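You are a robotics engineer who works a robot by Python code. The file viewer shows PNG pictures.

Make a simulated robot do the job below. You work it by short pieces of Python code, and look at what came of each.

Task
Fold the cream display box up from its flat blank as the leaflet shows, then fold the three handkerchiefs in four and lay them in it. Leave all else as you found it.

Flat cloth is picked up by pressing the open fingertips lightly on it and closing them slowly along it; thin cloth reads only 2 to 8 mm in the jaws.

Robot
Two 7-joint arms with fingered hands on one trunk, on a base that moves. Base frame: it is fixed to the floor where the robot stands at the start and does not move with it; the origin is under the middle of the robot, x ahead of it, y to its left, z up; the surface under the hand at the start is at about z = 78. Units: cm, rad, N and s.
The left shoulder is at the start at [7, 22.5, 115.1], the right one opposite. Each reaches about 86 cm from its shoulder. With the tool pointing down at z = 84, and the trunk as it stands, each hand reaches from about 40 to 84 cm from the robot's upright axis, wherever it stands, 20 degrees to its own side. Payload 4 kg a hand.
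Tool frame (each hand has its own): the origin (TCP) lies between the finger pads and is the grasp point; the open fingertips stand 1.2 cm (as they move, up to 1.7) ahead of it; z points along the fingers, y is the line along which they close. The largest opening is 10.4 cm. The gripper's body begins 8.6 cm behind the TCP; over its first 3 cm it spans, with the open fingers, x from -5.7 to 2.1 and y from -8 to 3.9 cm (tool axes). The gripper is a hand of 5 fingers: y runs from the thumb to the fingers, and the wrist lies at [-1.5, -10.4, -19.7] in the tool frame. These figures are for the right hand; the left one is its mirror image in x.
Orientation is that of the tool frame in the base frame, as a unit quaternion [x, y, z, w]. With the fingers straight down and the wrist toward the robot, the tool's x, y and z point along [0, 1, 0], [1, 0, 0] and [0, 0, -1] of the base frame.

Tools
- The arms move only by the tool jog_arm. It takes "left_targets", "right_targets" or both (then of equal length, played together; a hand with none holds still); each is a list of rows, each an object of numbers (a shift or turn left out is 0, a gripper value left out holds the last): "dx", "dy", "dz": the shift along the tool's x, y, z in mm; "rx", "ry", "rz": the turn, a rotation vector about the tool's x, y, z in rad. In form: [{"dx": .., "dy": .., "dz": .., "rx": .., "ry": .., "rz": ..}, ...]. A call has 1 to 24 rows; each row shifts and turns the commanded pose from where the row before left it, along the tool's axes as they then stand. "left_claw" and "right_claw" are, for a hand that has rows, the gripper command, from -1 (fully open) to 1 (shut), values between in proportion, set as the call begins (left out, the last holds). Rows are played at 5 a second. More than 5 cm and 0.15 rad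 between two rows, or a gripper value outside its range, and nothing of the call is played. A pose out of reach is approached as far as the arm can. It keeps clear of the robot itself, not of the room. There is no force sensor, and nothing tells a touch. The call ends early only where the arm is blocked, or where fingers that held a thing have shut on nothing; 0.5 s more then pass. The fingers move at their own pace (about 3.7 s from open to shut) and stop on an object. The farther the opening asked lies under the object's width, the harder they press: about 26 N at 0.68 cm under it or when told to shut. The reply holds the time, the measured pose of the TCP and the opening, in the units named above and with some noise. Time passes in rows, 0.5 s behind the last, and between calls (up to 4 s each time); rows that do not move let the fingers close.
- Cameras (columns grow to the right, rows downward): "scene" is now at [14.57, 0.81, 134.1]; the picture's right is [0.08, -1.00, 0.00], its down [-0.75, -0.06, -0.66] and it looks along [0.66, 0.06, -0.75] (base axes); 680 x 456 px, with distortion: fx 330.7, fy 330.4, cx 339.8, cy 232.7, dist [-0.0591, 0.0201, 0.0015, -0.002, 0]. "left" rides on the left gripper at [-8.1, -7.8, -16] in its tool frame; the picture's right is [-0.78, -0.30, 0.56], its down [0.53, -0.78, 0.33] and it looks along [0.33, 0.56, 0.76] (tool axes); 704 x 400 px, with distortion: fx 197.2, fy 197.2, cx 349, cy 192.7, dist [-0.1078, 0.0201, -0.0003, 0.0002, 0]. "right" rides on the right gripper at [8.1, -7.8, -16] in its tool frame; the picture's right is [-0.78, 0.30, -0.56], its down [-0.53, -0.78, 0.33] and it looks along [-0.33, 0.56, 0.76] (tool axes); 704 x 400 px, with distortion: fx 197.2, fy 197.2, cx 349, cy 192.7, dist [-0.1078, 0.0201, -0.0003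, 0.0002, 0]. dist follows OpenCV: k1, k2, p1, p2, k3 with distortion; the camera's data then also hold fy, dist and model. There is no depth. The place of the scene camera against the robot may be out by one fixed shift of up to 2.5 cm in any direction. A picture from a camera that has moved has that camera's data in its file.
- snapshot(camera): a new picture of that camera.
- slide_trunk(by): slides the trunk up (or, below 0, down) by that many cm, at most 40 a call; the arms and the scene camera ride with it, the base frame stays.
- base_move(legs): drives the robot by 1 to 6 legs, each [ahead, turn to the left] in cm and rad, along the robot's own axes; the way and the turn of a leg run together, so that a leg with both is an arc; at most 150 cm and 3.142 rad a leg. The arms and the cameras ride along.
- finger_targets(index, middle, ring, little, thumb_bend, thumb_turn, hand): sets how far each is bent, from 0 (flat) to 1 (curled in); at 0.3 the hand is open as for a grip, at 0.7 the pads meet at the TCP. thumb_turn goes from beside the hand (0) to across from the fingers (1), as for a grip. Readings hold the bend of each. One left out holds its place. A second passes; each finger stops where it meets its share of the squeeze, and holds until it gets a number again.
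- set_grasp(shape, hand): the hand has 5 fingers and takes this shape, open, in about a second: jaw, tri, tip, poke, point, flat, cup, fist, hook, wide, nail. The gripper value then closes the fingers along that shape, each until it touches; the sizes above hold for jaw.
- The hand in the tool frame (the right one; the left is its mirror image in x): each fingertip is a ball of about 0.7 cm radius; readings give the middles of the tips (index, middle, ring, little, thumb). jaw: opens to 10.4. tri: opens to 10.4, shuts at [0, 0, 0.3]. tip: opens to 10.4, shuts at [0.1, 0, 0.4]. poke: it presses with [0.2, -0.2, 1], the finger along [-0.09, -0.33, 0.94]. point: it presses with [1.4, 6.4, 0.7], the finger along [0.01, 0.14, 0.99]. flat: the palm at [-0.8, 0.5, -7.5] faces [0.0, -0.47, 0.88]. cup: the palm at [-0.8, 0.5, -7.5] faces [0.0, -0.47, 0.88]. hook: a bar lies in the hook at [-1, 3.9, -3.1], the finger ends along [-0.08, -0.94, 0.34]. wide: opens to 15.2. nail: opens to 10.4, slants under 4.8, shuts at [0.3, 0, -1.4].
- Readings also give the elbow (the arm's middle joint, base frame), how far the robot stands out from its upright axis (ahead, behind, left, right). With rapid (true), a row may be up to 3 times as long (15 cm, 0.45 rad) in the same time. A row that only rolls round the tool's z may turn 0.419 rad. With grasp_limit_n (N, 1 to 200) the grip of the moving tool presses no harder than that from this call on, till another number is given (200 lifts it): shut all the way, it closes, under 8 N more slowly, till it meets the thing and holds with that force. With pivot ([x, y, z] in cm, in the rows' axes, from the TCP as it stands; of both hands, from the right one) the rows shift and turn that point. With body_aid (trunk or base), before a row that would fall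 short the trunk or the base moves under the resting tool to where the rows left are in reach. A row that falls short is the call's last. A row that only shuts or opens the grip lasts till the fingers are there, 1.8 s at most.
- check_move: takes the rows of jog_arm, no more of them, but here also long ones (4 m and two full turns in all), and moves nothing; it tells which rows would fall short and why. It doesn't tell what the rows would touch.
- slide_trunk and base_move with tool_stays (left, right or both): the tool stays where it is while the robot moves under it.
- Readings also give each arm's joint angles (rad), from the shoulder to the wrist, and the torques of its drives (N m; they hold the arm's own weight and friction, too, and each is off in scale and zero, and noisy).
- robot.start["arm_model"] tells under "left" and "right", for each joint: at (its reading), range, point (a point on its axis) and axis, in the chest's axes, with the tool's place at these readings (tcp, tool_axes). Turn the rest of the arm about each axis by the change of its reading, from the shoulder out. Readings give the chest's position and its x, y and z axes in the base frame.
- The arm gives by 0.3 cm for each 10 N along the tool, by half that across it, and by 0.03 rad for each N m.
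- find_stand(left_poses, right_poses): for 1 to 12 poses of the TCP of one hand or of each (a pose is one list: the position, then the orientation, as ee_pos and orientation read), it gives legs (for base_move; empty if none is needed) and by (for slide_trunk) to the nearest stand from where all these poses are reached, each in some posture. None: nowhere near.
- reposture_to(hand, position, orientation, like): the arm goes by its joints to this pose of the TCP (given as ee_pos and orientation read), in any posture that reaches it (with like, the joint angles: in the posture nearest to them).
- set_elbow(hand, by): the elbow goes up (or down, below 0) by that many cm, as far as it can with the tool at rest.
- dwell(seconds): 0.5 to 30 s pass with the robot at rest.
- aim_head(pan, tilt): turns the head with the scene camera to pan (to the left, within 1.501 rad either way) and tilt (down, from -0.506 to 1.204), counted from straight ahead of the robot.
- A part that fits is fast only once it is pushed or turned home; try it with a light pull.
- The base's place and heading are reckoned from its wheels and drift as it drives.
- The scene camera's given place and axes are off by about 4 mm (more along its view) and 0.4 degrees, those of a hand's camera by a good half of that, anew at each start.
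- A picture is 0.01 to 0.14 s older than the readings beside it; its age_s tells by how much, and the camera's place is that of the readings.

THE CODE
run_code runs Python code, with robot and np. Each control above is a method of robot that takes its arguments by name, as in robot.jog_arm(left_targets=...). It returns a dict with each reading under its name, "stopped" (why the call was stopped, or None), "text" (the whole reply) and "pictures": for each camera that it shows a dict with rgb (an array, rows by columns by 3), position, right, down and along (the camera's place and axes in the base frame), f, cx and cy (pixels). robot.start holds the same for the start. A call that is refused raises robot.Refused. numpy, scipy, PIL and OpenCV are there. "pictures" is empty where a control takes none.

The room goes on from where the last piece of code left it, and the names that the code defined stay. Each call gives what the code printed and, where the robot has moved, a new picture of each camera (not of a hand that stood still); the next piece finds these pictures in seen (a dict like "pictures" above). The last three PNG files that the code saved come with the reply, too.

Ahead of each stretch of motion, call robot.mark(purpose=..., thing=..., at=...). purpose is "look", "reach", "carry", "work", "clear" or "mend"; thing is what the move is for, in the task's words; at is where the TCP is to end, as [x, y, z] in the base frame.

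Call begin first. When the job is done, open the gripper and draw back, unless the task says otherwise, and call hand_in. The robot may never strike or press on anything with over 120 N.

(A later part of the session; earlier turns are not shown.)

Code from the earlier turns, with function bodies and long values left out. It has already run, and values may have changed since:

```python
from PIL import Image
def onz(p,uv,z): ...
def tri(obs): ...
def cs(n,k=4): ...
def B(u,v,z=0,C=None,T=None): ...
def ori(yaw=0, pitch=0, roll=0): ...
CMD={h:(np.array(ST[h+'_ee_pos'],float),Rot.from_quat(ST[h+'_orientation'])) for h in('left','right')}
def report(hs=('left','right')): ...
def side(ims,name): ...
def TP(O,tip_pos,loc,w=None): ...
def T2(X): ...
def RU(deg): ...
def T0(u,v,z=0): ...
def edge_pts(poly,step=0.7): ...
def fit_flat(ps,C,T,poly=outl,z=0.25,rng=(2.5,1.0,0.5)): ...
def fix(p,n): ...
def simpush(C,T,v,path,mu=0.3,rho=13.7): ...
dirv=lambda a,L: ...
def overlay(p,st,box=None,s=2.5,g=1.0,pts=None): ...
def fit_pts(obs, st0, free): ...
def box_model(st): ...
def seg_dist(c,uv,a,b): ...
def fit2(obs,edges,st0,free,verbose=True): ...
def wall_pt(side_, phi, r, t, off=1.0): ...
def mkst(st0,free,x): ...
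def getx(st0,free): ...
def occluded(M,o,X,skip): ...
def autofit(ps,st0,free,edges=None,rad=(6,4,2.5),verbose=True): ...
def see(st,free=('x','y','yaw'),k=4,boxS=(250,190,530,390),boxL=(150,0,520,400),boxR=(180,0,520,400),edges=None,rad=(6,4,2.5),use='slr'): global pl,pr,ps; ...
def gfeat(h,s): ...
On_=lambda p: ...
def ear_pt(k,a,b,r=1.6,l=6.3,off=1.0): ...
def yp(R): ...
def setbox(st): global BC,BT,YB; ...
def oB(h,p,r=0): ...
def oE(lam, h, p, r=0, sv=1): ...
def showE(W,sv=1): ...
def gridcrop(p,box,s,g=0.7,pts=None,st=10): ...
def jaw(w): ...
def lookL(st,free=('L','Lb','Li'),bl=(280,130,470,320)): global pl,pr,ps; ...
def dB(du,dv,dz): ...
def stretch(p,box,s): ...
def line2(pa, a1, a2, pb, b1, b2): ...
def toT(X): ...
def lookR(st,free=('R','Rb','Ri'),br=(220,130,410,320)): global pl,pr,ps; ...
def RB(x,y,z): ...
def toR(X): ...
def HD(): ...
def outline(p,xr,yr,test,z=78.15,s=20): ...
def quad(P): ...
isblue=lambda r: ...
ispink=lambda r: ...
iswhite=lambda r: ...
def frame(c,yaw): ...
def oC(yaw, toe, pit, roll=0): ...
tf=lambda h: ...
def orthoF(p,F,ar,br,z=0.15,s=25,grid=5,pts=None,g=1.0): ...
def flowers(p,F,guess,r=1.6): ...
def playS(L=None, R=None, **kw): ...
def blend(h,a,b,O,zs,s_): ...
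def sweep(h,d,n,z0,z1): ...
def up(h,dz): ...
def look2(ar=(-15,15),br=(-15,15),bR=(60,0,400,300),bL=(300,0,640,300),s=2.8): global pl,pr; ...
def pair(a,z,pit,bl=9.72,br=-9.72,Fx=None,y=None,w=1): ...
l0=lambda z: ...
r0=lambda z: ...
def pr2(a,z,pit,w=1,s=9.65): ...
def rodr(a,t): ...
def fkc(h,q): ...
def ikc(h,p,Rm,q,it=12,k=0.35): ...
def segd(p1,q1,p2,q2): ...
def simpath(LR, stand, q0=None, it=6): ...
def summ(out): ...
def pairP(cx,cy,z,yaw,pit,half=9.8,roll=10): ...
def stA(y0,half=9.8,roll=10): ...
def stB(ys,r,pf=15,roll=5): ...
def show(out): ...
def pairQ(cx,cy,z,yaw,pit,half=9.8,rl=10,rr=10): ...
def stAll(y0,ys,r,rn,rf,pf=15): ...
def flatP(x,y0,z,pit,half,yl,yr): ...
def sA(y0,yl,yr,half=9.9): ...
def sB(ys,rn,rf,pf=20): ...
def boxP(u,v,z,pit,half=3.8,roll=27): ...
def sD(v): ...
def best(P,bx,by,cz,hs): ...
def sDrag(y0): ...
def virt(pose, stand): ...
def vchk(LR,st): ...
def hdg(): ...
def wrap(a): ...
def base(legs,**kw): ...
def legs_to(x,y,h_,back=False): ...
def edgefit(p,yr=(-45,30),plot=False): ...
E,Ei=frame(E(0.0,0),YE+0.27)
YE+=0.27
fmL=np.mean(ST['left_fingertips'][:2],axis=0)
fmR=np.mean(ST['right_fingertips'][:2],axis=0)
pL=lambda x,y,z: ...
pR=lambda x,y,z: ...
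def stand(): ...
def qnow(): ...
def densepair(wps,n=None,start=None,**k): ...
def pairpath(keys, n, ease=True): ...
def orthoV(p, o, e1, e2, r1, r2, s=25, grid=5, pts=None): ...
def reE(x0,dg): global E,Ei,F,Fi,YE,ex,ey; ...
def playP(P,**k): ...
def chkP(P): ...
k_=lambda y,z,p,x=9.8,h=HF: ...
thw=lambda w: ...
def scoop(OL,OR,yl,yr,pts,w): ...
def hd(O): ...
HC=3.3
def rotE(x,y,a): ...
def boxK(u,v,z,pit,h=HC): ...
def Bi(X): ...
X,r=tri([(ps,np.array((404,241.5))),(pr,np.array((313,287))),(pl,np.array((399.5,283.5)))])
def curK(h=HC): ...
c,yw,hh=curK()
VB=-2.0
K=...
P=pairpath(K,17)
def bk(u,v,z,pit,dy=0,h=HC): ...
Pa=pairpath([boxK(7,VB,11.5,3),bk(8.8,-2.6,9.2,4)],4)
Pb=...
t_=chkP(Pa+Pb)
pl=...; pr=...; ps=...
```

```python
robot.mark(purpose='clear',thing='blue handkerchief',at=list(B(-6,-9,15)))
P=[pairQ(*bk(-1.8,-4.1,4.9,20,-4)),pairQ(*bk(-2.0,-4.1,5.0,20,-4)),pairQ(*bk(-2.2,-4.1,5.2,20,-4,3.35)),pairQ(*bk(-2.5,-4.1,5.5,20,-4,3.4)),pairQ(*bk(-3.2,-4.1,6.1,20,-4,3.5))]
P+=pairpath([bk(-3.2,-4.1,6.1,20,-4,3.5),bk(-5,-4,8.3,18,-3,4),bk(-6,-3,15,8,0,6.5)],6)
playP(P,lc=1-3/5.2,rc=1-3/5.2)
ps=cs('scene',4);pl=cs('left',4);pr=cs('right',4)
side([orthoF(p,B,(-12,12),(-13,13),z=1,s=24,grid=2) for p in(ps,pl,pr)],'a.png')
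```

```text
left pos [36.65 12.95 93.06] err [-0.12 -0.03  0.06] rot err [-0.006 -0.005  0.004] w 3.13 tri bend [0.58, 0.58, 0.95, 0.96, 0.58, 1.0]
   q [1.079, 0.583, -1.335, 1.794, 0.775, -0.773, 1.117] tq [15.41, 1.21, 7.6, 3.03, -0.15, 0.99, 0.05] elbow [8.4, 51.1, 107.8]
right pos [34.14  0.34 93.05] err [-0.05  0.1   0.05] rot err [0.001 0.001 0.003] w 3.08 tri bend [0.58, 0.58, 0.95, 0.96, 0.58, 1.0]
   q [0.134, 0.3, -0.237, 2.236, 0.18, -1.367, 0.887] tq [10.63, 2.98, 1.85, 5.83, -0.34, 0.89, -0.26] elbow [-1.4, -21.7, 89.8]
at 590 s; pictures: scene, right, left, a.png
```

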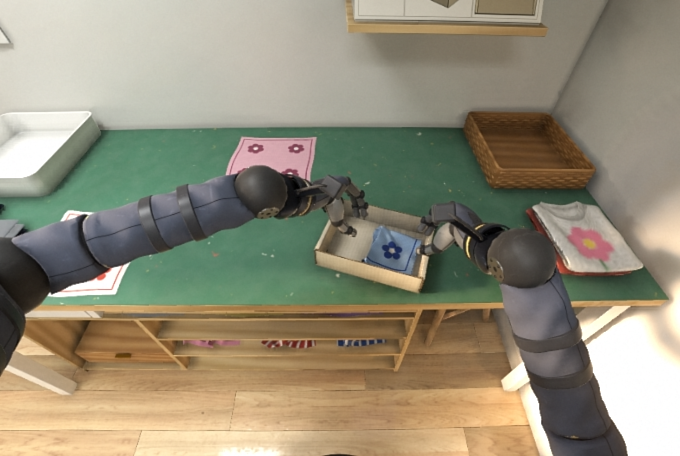

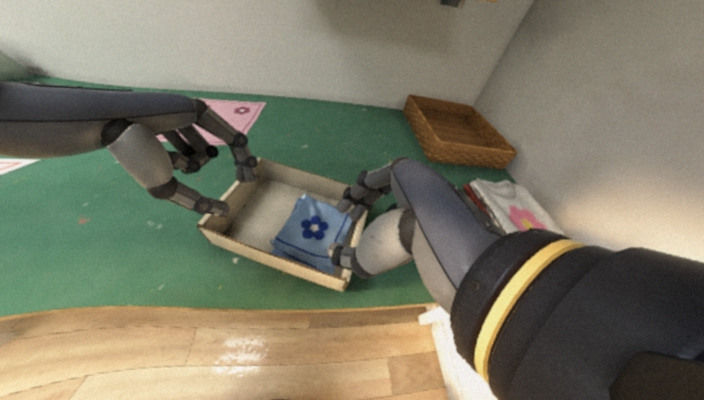

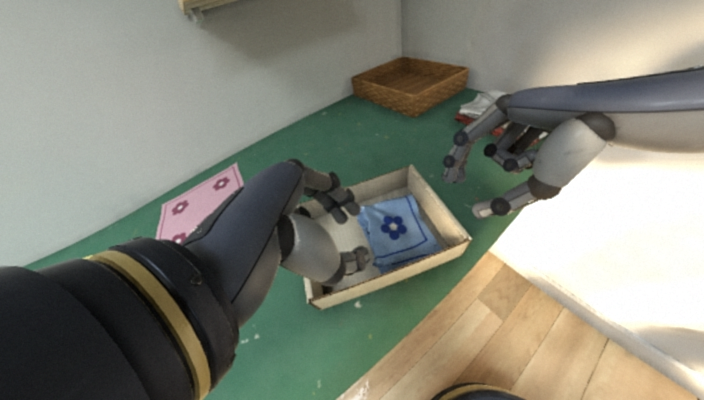

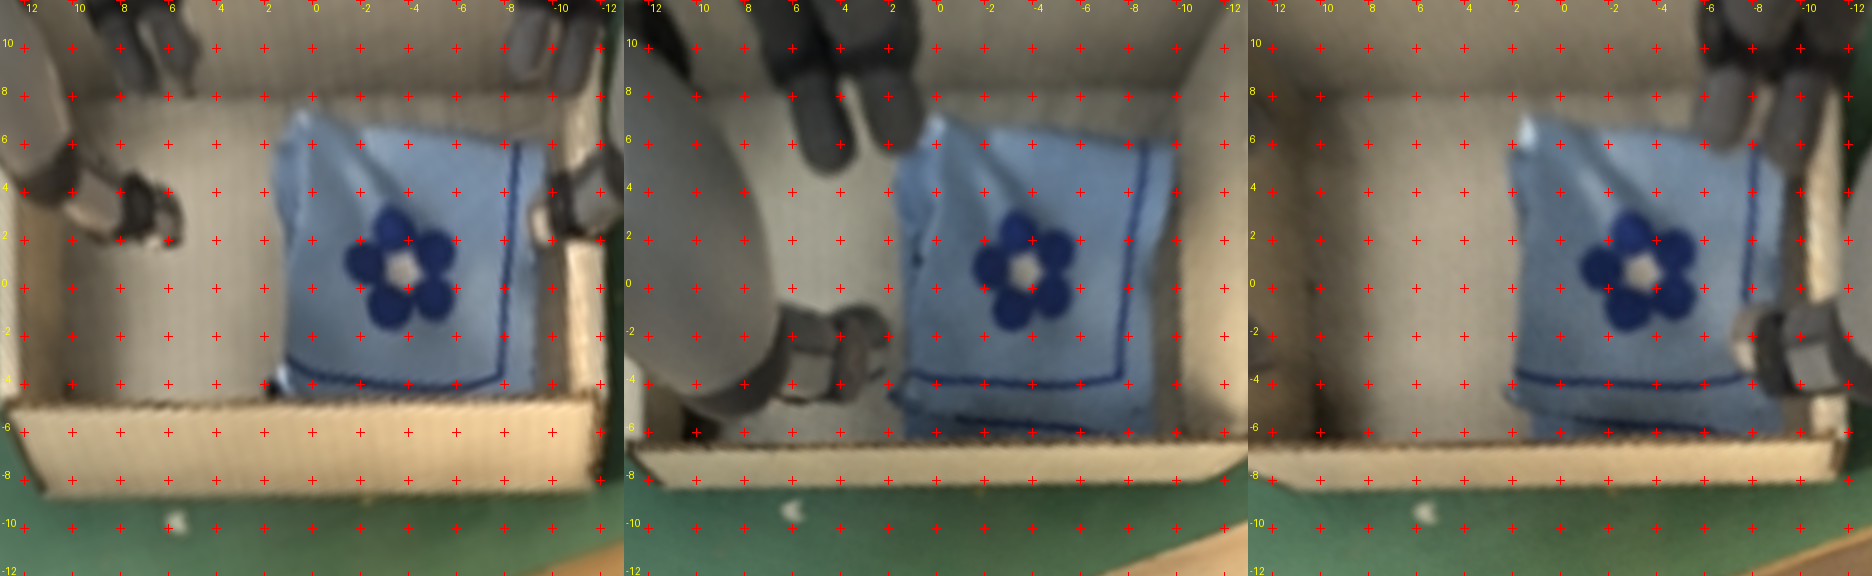

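```python
OLd=ori(YE-10,-3,0);ORd=ori(YE+14,-3,-2)
pL=lambda x,y,z:TP(OLd,E(x,y,z),fmL); pR=lambda x,y,z:TP(ORd,E(x,y,z),fmR)
s0=stand(); a=np.radians((s0[2]+12)/2); s1=(s0[0]+14*np.cos(a),s0[1]+14*np.sin(a),12,s0[3]); print(s0,s1)
tgt=(pL(40,4.3,10),pR(40,-14.8,10))
print(summ(simpath([tgt,(pL(41,4.3,.7),pR(41,-14.8,.7))],s1,it=20)))
P=densepair([(virt(tgt[0],s1),virt(tgt[1],s1))]); t_=chkP(P); print(len(P),t_,[Ei(p[0]).round(1) for p in P[-1]])
robot.mark(purpose='reach',thing='pink handkerchief',at=list(tgt[1][0]))
if t_.startswith('every'):
    playP(P,lc=-1,rc=-1,quiet=True)
    base([[14,np.radians(12-s0[2])]]); report()
    ps=cs('scene',4);pl=cs('left',4);pr=cs('right',4)
    for p in(ps,pl,pr): print(edgefit(p))
    P_=np.r_[tf('left'),tf('right')]
    side([orthoF(p,E,(30,64),(-22,12),s=19,grid=2,pts=P_) for p in(ps,pl,pr)],'a.png')
```

```text
(np.float64(-46.45459256732264), np.float64(-24.619959155430646), np.float64(-1.1889416768158743), 120.86) (np.float64(-32.51685227084326), np.float64(-23.301097741977856), 12, 120.86)
{'err': np.float64(0.0), 'mg': np.float64(0.58), 'arm': np.float64(27.4), 'trunk': np.float64(43.8), 'tab': np.float64(21.6)}
9 every row is in reach [array([ 25.3, -11.8,  10.7]), array([ 20.4, -32.8,  10.6])]
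base in E [-32.8 -23.8] heading 12.2 None
left pos [56.48 50.36 88.59] err [0. 0. 0.] rot err [0. 0. 0.] w 10.1 tri bend [0.3, 0.3, 0.95, 0.96, 0.32, 0.97]
   q [1.314, 0.44, -1.468, 1.033, 1.222, -0.873, 0.279] tq [19.33, 0.82, 7.03, 1.54, 0.12, 0.72, 0.09] elbow [16.7, 57.0, 113.2]
right pos [59.86 29.14 88.53] err [0. 0. 0.] rot err [0. 0. 0.] w 9.75 tri bend [0.3, 0.3, 0.95, 0.96, 0.33, 0.97]
   q [0.869, 0.122, -0.709, 1.267, 0.267, -1.41, 0.579] tq [21.95, -1.17, 3.37, 4.92, -0.53, 0.62, -0.2] elbow [34.7, -0.3, 100.8]
{'x0': np.float64(-0.26), 'deg': 0.02, 'n': 142, 'sd': np.float64(0.02), 'y': (np.float64(-44.0), np.float64(29.0))}
None
None
at 595 s; pictures: scene, right, left, a.png
```

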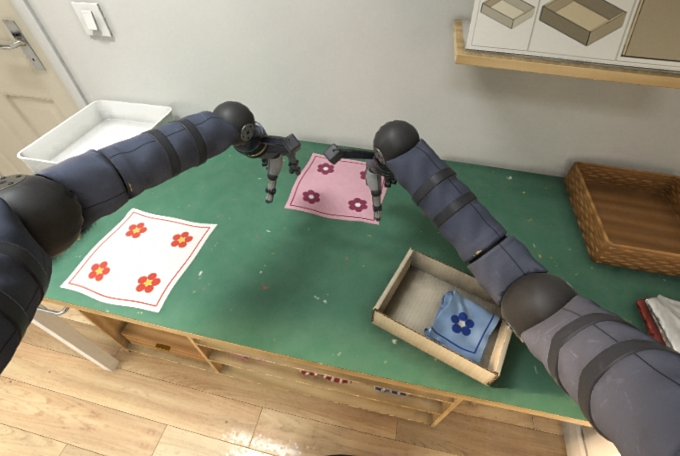

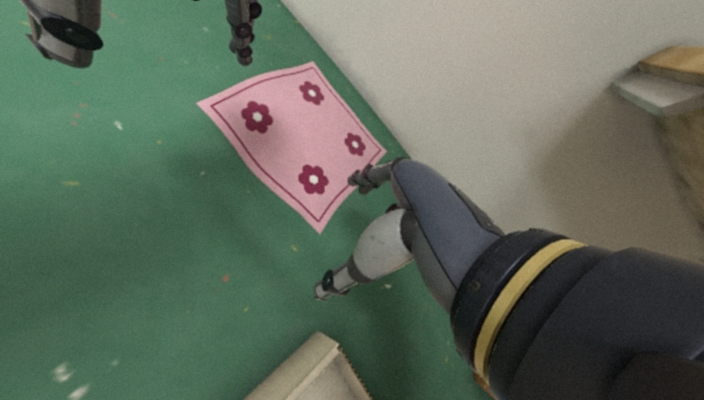

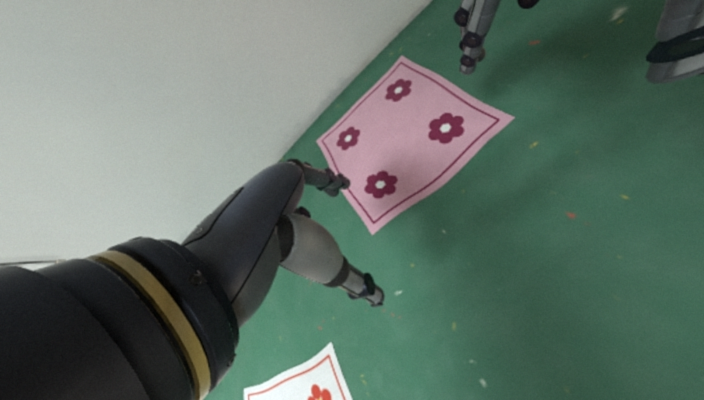

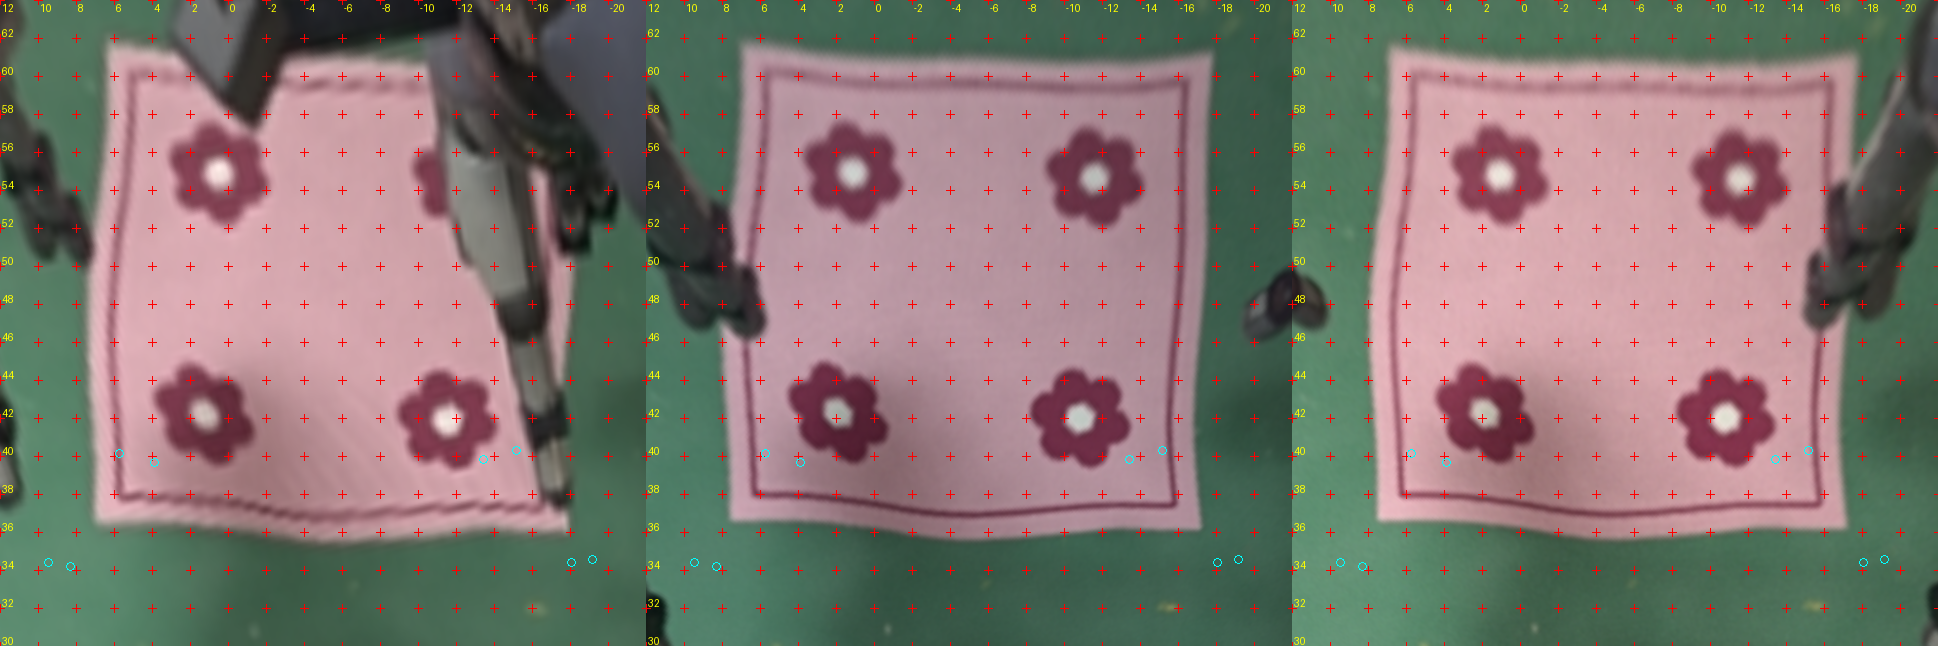

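```python
print(fmL,fmR); report()
s=cs('scene'); l=cs('left'); r=cs('right')
Image.fromarray(s['rgb']).resize((1360,912),Image.BICUBIC).save('a.png')
Image.fromarray(np.vstack([l['rgb'],r['rgb']])).resize((1056,1200),Image.BICUBIC).save('b.png')
orthoF(s,E,(-10,70),(-50,70),s=10,grid=10).save('c.png')
```

```text
[-0.015  5.74   0.4  ] [0.035 5.82  0.325]
left pos [56.48 50.36 88.59] err [0. 0. 0.] rot err [0. 0. 0.] w 10.1 tri bend [0.3, 0.3, 0.95, 0.96, 0.32, 0.97]
   q [1.314, 0.44, -1.468, 1.033, 1.222, -0.873, 0.279] tq [19.33, 0.82, 7.03, 1.54, 0.12, 0.72, 0.09] elbow [16.7, 57.0, 113.2]
right pos [59.86 29.14 88.53] err [0. 0. 0.] rot err [0. 0. 0.] w 9.75 tri bend [0.3, 0.3, 0.95, 0.96, 0.33, 0.97]
   q [0.869, 0.122, -0.709, 1.267, 0.267, -1.41, 0.579] tq [21.95, -1.17, 3.37, 4.92, -0.53, 0.62, -0.2] elbow [34.7, -0.3, 100.8]
at 597 s; pictures: a.png, b.png, c.png
```

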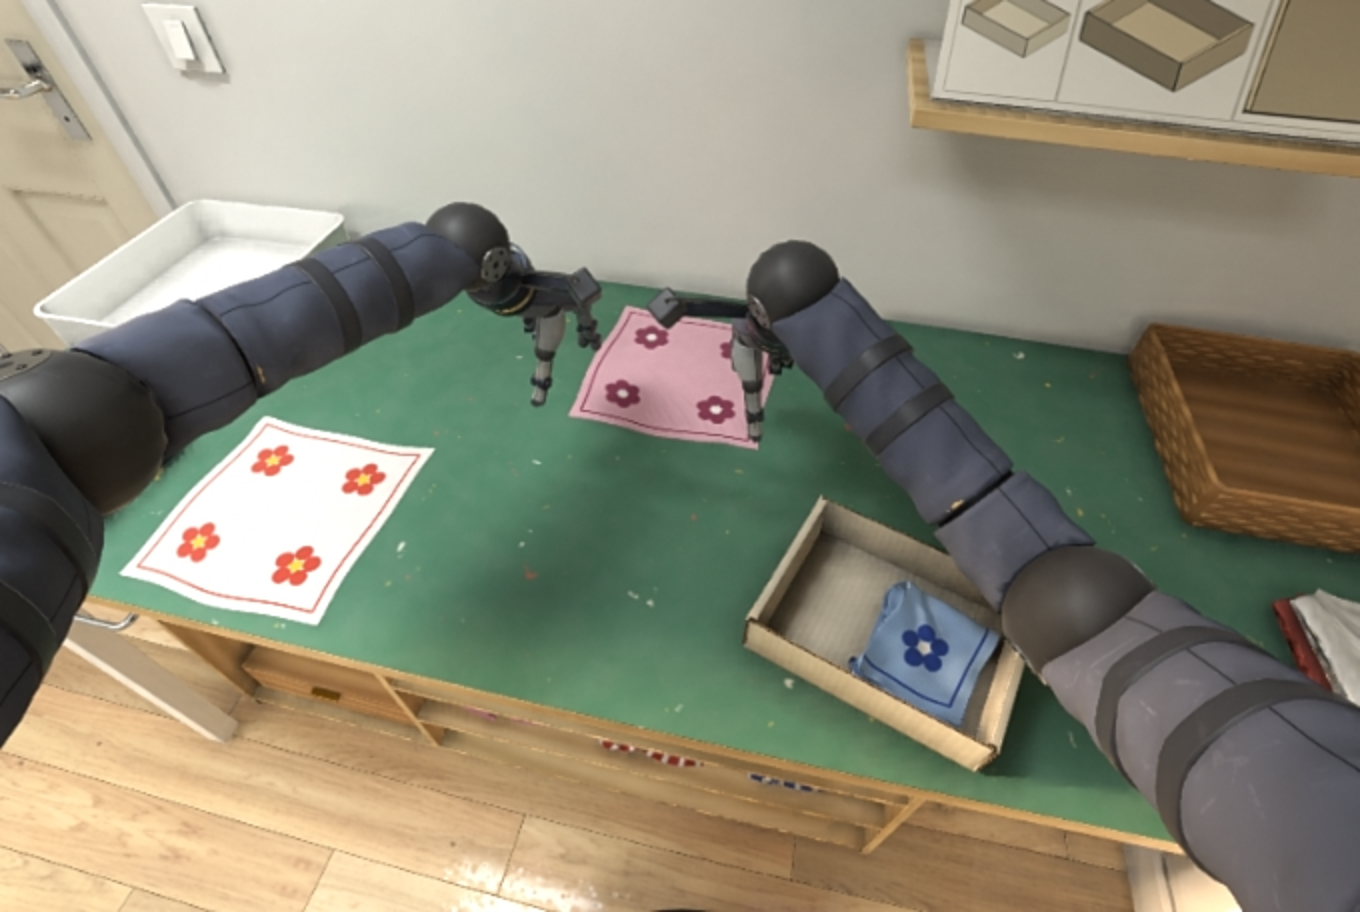

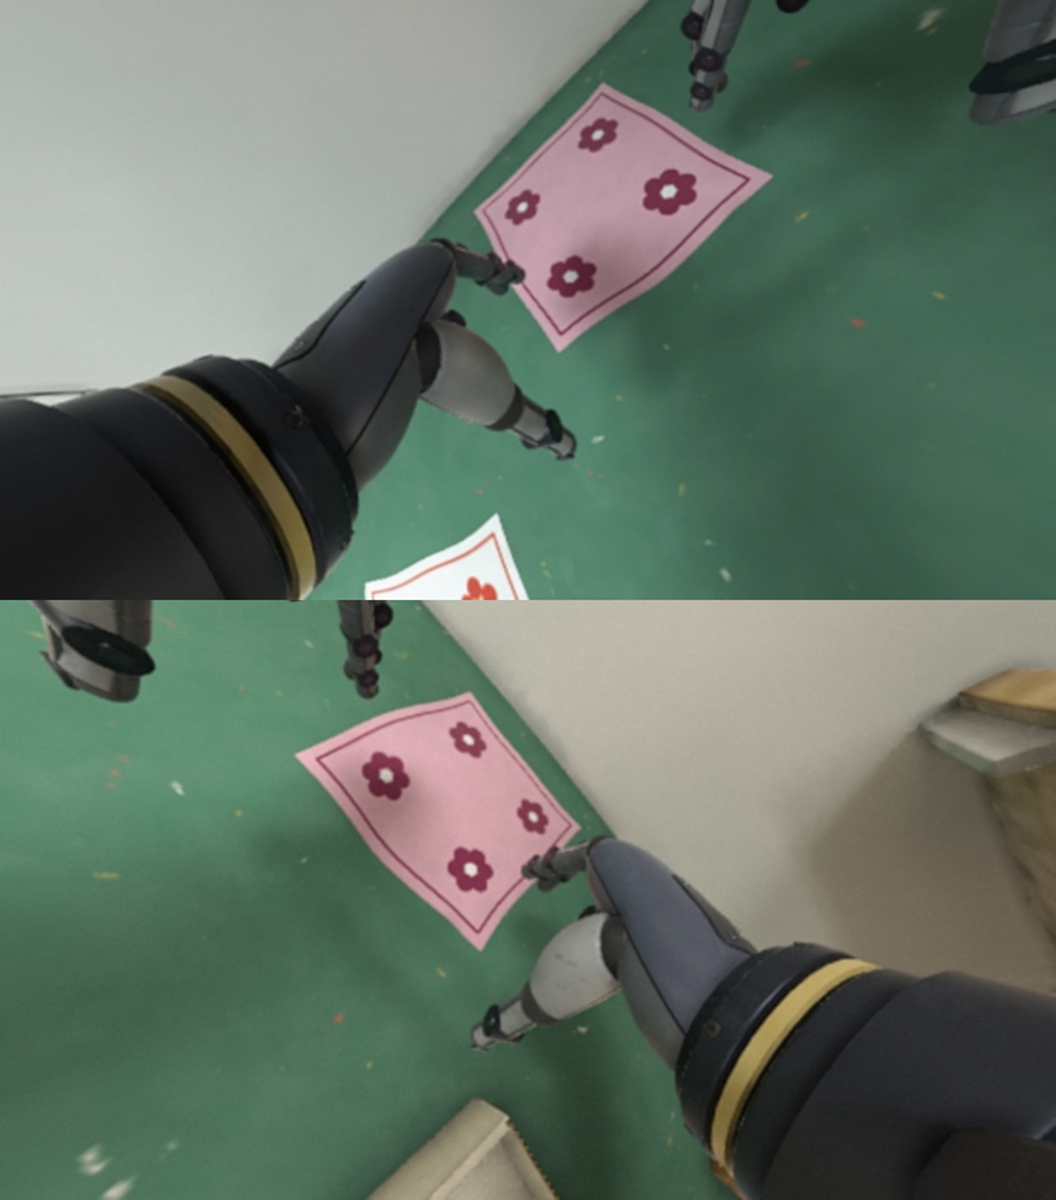

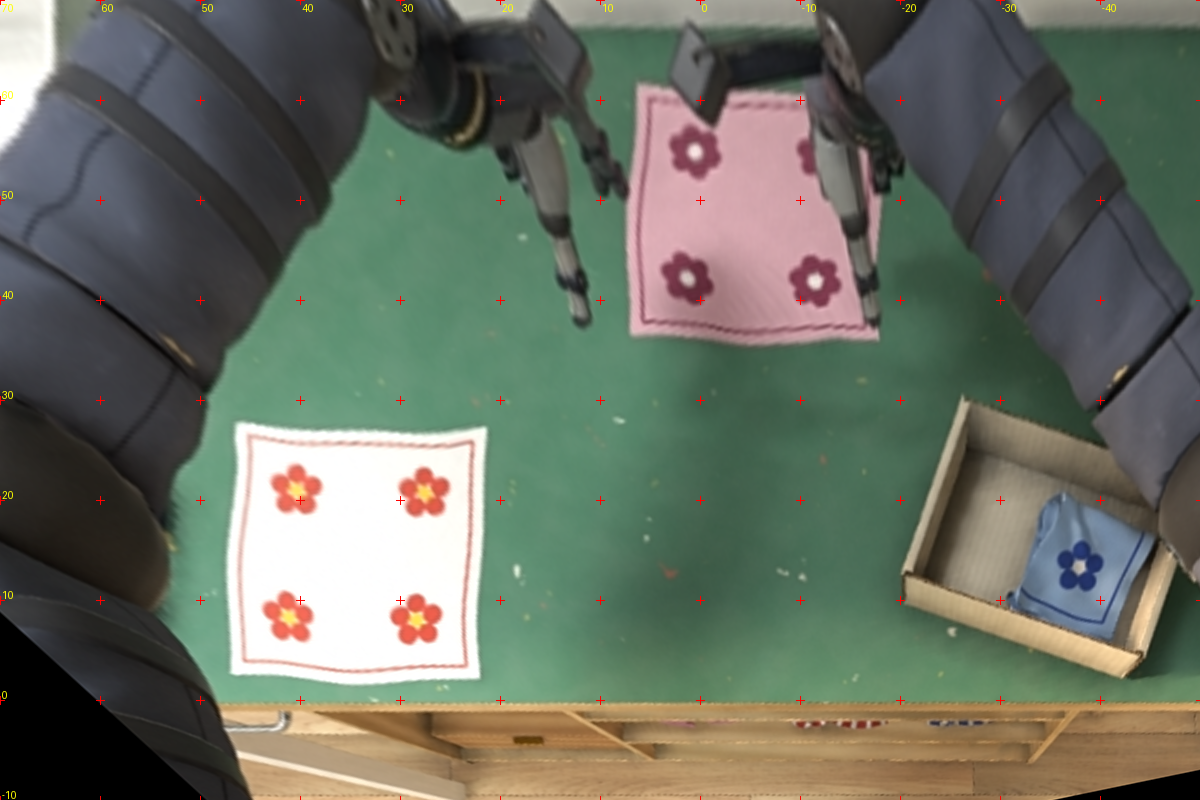

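```python
print(tf('left'),tf('right'))
P=densepair([(pL(41.2,5.0,1.6),pR(40.9,-14.6,1.6)),(pL(41.2,5.0,0.65)+(3,),pR(40.9,-14.6,0.65)+(3,))],7)
print(chkP(P))
robot.mark(purpose='reach',thing='pink handkerchief',at=[float(x) for x in P[-1][0][0]])
playP(P)
print(tf('left'),tf('right'))
l=cs('left'); r=cs('right')
side([orthoF(l,E,(30,66),(-24,14),s=18),orthoF(r,E,(30,66),(-24,14),s=18)],'a.png')
```

```text
[[39.67  3.89  9.93]
 [40.11  5.71  9.82]
 [34.19  8.3  16.23]
 [34.38  9.43 16.83]
 [28.35  6.63 10.7 ]] [[ 39.79 -13.44   9.89]
 [ 40.27 -15.19   9.88]
 [ 34.42 -18.09  16.36]
 [ 34.55 -19.17  16.8 ]
 [ 28.46 -17.17  10.67]]
every row is in reach
left pos [57.68 50.74 79.54] err [-0.16 -0.08  0.19] rot err [-0.002 -0.003 -0.001] w 10.1 tri bend [0.3, 0.3, 0.95, 0.96, 0.32, 0.97]
   q [1.171, 0.283, -1.424, 0.702, 1.264, -0.705, 0.056] tq [18.86, 0.81, 4.99, 2.45, 0.07, 0.72, 0.17] elbow [18.5, 52.4, 108.6]
right pos [60.81 28.92 79.49] err [-0.06 -0.08  0.21] rot err [ 0.003 -0.004  0.004] w 9.75 tri bend [0.3, 0.3, 0.95, 0.96, 0.33, 0.97]
   q [0.799, 0.089, -0.731, 1.047, 0.211, -1.154, 0.576] tq [19.58, -1.22, 2.07, 5.04, -0.57, 0.62, -0.1] elbow [32.9, 0.2, 98.9]
[[40.91  4.04  0.92]
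 [41.36  5.86  0.82]
 [35.41  8.5   7.18]
 [35.61  9.62  7.78]
 [29.6   6.88  1.61]] [[ 40.69 -13.79   0.88]
 [ 41.05 -15.56   0.94]
 [ 35.3  -18.45   7.32]
 [ 35.43 -19.53   7.76]
 [ 29.37 -17.54   1.59]]
at 601 s; pictures: scene, right, left, a.png
```

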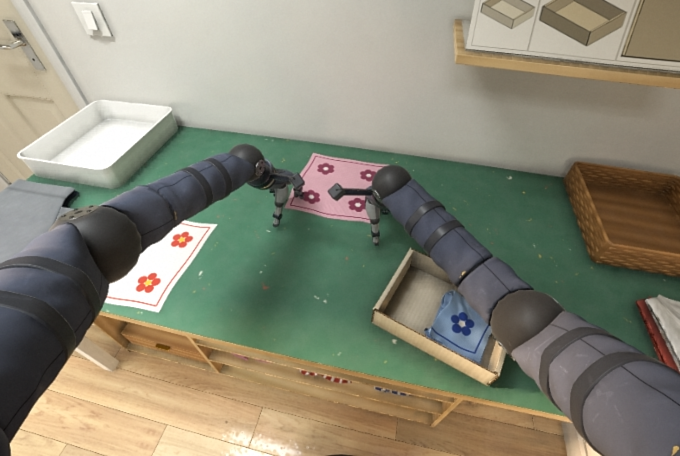

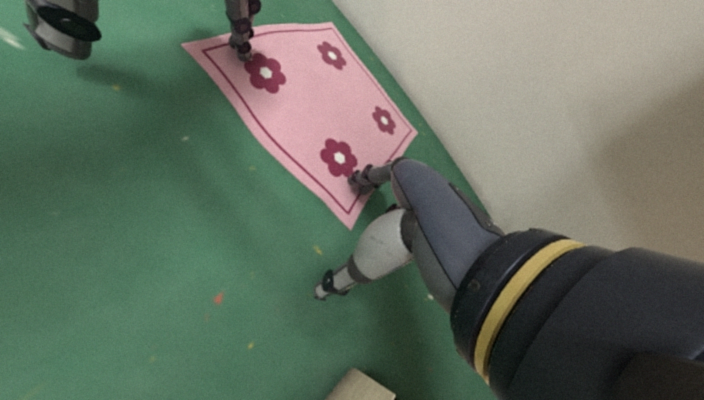

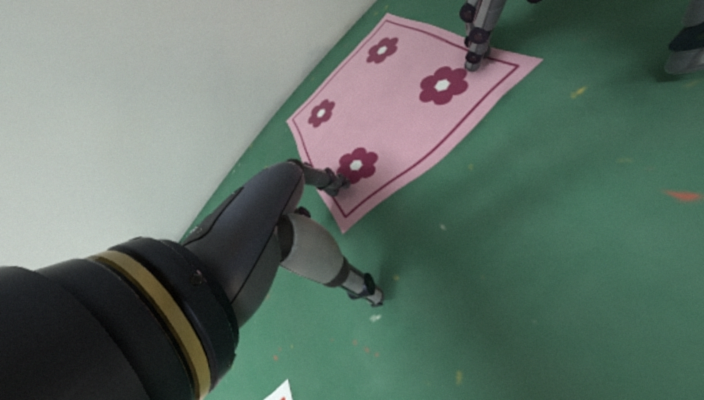

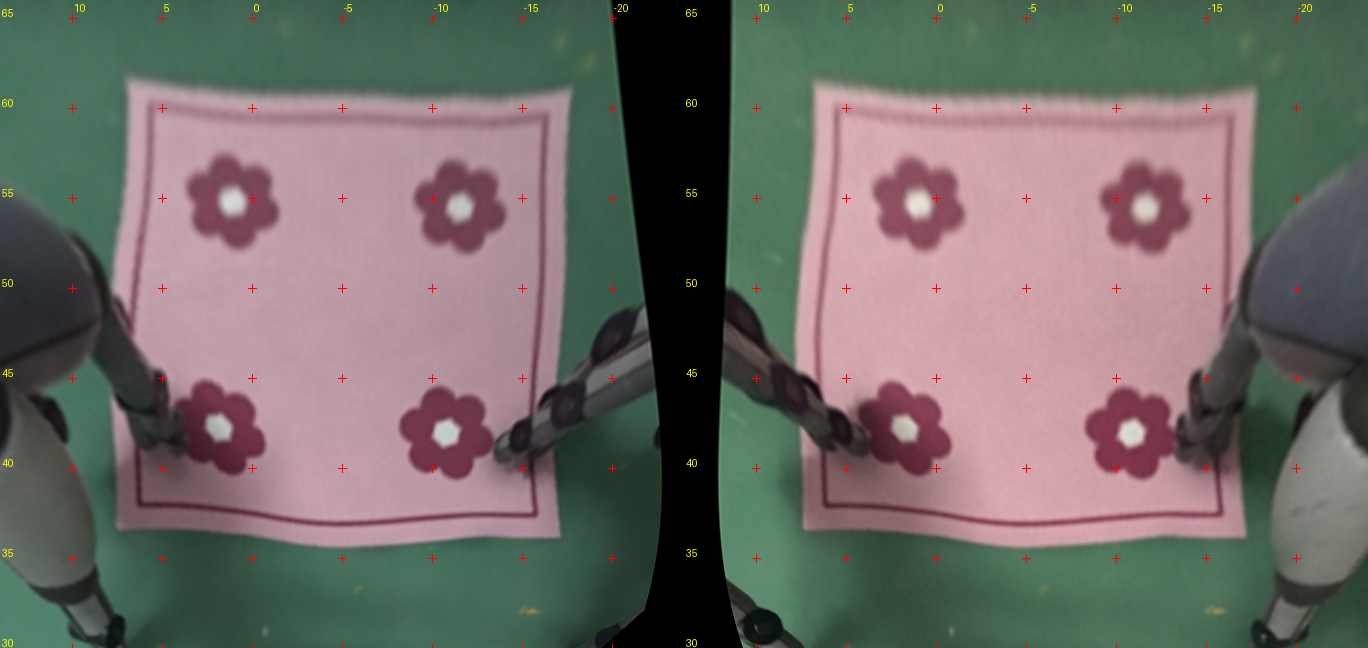

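```python
P=densepair([(pL(35,7.6,0.65),pR(34.7,-12.0,0.65)),(pL(28.0,9.5,0.65),pR(27.7,-10.1,0.65))],9)
print(chkP(P))
robot.mark(purpose='carry',thing='pink handkerchief',at=[float(x) for x in pL(1.5,6.5,0.65)[0]])
playP(P)
print(tf('left'),tf('right'))
l=cs('left'); r=cs('right')
side([orthoF(l,E,(5,52),(-28,18),s=14),orthoF(r,E,(5,52),(-28,18),s=14)],'a.png')
```

```text
every row is in reach
left pos [44.02 53.23 79.47] err [-0.09 -0.05  0.12] rot err [-0.001 -0.004  0.001] w 10.1 tri bend [0.3, 0.3, 0.95, 0.96, 0.32, 0.97]
   q [1.089, 0.775, -1.494, 1.45, 0.981, -0.717, 0.476] tq [15.1, 2.93, 7.53, 2.66, 0.03, 0.55, 0.08] elbow [6.2, 63.1, 109.4]
right pos [47.03 31.39 79.41] err [-0.11 -0.07  0.13] rot err [ 0.003 -0.004  0.002] w 10.23 tri bend [0.3, 0.3, 0.95, 0.96, 0.29, 0.97]
   q [0.574, 0.086, -0.848, 1.496, 0.033, -1.421, 0.798] tq [17.06, -3.32, 3.07, 5.28, -0.61, 0.47, -0.2] elbow [27.6, -1.5, 93.9]
[[27.78  8.57  0.85]
 [28.23 10.39  0.76]
 [22.27 13.01  7.12]
 [22.47 14.14  7.72]
 [16.47 11.39  1.53]] [[ 27.45  -9.28   0.8 ]
 [ 27.93 -10.96   0.77]
 [ 22.05 -13.93   7.24]
 [ 22.17 -15.01   7.68]
 [ 16.15 -13.08   1.61]]
at 605 s; pictures: scene, right, left, a.png
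```

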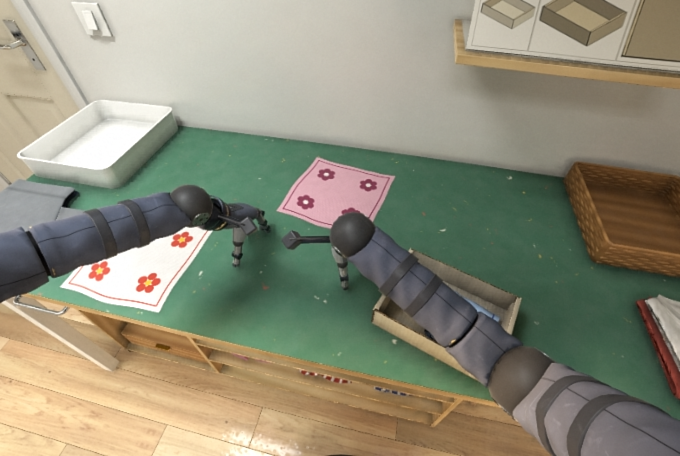

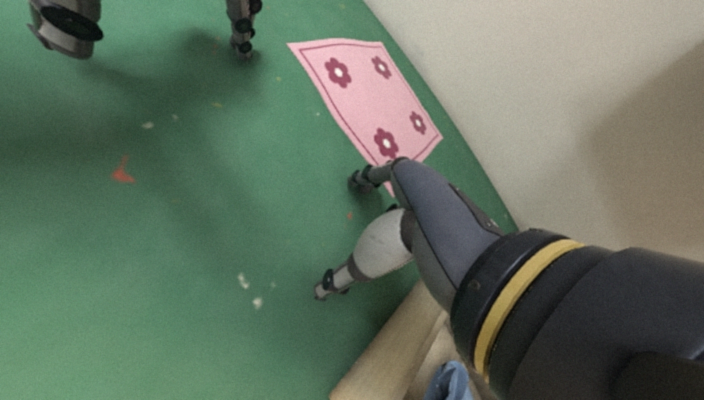

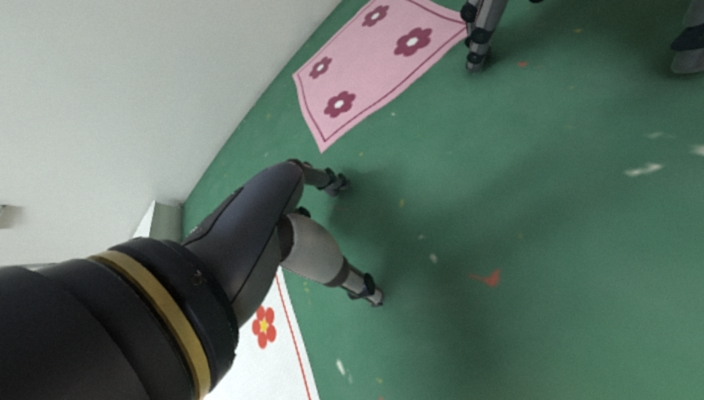

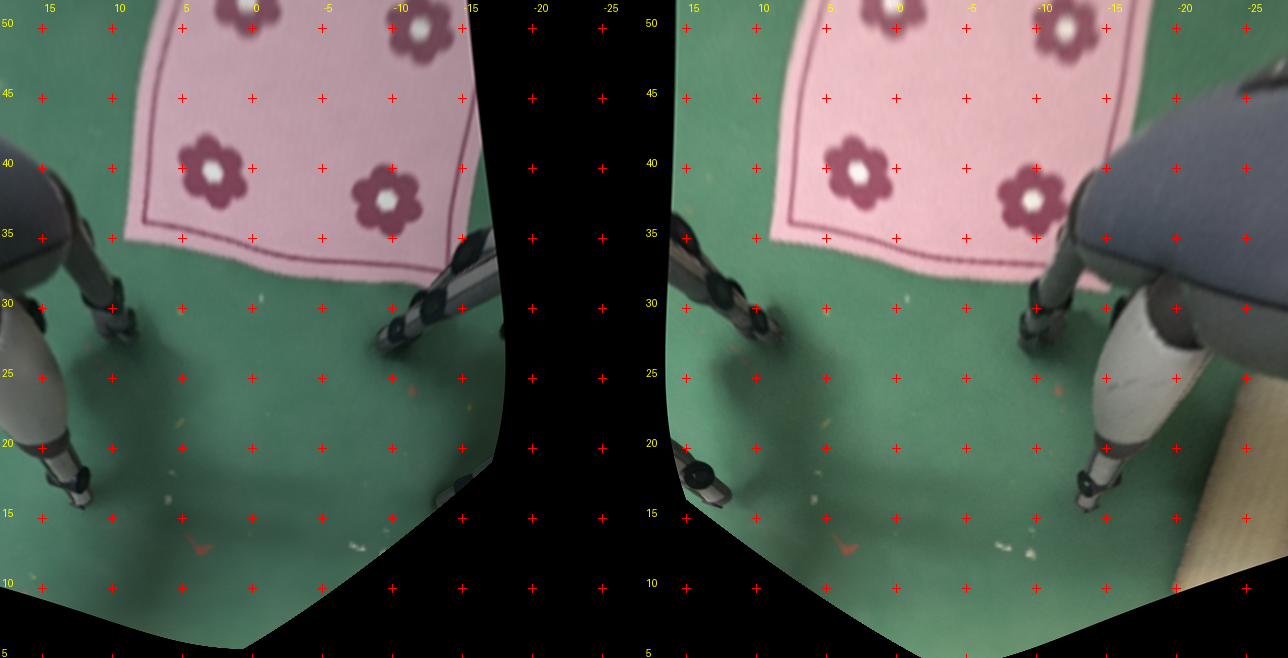

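```python
import linecache
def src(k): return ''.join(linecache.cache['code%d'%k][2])
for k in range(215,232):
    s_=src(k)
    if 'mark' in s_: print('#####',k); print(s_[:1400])
```

```text
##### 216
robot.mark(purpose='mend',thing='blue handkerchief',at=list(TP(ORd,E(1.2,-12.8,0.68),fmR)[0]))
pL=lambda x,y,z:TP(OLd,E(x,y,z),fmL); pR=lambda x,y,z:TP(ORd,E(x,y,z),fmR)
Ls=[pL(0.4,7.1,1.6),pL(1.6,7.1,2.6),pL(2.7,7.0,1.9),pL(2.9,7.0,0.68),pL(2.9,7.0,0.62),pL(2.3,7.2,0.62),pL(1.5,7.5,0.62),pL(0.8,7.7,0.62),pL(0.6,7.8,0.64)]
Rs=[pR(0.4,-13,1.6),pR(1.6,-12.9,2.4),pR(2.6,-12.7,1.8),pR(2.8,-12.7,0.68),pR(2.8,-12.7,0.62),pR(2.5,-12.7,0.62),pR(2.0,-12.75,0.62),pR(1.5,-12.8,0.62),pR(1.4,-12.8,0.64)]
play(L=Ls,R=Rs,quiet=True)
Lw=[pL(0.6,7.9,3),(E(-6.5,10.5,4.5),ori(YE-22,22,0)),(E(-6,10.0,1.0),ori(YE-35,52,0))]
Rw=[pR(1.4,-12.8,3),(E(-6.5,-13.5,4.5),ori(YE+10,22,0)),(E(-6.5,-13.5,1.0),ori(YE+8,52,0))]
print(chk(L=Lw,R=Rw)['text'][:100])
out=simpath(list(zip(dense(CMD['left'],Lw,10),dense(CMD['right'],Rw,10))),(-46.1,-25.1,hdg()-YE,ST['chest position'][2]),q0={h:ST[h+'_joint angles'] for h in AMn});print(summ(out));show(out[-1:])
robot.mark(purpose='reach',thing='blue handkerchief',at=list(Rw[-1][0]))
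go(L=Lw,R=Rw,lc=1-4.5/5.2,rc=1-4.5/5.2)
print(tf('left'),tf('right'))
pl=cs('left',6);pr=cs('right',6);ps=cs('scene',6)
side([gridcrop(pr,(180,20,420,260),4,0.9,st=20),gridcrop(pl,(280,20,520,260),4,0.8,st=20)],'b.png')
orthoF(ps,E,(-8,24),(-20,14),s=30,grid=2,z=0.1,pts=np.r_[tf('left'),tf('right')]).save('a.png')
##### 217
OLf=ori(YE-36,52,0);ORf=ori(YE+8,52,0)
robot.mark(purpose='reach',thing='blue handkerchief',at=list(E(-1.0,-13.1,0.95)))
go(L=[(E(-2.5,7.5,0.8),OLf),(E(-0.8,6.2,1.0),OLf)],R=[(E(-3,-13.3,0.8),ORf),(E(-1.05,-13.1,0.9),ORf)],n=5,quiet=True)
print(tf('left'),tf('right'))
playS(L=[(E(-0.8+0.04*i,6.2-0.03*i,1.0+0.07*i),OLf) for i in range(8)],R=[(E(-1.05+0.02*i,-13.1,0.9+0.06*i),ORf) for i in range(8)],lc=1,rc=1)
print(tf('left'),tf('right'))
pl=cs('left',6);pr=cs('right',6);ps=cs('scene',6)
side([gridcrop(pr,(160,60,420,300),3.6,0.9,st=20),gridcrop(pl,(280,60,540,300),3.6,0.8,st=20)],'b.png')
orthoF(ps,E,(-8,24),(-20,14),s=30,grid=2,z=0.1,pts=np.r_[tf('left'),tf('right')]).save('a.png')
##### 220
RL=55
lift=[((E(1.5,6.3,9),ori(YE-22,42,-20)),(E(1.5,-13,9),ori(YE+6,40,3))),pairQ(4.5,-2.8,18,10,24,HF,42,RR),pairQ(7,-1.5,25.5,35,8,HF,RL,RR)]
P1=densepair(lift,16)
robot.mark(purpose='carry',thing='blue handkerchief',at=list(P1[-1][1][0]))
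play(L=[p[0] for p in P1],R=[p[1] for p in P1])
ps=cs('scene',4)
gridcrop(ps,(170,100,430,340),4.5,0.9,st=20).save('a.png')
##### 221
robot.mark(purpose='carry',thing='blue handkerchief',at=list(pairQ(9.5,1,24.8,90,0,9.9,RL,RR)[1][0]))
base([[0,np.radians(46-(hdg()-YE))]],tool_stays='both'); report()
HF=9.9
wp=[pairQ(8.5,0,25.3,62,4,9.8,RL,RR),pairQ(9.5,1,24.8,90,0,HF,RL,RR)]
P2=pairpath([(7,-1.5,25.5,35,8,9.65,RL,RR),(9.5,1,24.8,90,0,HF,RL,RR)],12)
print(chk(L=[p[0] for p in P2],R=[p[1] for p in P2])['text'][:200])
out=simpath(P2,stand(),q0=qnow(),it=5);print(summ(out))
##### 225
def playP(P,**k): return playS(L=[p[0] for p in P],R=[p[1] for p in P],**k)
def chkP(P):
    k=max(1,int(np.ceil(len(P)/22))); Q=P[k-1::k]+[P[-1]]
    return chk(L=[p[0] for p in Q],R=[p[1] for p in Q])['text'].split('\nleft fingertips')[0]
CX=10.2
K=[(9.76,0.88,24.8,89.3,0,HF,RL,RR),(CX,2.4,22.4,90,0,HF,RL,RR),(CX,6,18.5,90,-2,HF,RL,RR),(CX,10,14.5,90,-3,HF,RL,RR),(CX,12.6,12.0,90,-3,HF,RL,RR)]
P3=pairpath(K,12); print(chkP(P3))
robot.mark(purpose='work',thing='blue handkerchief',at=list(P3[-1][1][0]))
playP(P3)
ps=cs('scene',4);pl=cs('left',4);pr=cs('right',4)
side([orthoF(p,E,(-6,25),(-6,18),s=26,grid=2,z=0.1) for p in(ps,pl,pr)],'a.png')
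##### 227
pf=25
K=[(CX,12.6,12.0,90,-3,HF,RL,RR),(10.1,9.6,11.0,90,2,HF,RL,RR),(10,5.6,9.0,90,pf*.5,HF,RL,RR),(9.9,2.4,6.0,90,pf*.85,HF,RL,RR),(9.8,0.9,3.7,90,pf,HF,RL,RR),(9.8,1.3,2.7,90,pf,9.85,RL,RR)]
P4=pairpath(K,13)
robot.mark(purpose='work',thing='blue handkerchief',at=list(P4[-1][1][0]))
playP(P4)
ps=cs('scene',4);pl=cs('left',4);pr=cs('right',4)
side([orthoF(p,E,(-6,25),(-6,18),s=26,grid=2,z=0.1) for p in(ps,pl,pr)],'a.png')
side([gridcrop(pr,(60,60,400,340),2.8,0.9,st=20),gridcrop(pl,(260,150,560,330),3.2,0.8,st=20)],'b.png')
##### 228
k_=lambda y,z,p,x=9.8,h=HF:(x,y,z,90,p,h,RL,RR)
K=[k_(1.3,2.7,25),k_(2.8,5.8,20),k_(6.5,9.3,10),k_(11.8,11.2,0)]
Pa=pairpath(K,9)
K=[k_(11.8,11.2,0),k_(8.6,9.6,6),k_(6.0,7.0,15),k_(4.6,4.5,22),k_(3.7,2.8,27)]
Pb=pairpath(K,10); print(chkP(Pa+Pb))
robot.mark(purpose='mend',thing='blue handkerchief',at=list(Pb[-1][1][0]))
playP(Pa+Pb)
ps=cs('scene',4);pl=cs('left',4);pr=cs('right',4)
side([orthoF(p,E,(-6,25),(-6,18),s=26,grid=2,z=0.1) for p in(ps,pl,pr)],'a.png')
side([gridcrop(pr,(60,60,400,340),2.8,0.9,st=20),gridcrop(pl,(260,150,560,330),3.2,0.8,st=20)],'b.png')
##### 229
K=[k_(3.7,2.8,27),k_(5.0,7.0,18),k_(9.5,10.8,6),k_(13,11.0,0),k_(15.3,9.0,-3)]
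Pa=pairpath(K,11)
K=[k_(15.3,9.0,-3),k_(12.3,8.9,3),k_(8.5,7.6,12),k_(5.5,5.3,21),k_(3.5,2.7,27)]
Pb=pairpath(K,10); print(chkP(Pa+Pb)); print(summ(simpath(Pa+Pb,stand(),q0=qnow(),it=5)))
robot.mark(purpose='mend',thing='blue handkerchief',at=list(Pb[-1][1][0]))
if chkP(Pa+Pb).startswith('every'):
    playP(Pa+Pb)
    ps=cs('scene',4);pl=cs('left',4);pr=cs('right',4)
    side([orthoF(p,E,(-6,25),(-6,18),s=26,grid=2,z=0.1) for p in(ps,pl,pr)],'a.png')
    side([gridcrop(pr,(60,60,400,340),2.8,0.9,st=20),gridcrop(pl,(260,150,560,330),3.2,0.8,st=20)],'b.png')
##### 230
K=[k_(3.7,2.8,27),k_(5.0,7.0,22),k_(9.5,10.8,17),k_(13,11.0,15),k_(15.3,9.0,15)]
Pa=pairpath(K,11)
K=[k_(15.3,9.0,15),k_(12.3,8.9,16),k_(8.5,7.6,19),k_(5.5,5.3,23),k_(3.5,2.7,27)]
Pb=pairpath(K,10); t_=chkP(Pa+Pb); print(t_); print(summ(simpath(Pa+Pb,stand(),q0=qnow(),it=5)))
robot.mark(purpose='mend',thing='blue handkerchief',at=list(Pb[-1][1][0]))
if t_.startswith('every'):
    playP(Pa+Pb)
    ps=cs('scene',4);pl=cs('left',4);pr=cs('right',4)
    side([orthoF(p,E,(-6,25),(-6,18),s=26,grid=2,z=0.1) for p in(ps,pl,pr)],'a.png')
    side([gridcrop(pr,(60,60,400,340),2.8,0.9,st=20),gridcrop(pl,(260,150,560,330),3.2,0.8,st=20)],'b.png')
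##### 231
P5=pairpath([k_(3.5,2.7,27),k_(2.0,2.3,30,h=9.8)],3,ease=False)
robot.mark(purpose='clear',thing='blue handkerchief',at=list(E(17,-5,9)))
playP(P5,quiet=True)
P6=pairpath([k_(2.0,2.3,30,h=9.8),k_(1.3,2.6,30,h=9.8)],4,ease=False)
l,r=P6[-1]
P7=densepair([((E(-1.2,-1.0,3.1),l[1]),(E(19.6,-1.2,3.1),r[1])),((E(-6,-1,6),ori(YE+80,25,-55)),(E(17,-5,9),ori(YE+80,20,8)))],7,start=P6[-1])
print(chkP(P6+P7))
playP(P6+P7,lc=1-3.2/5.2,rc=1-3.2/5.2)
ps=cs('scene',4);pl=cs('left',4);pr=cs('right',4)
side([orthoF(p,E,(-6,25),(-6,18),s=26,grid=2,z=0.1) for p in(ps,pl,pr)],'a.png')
at 605 s; pictures: none, as the robot has not moved
```

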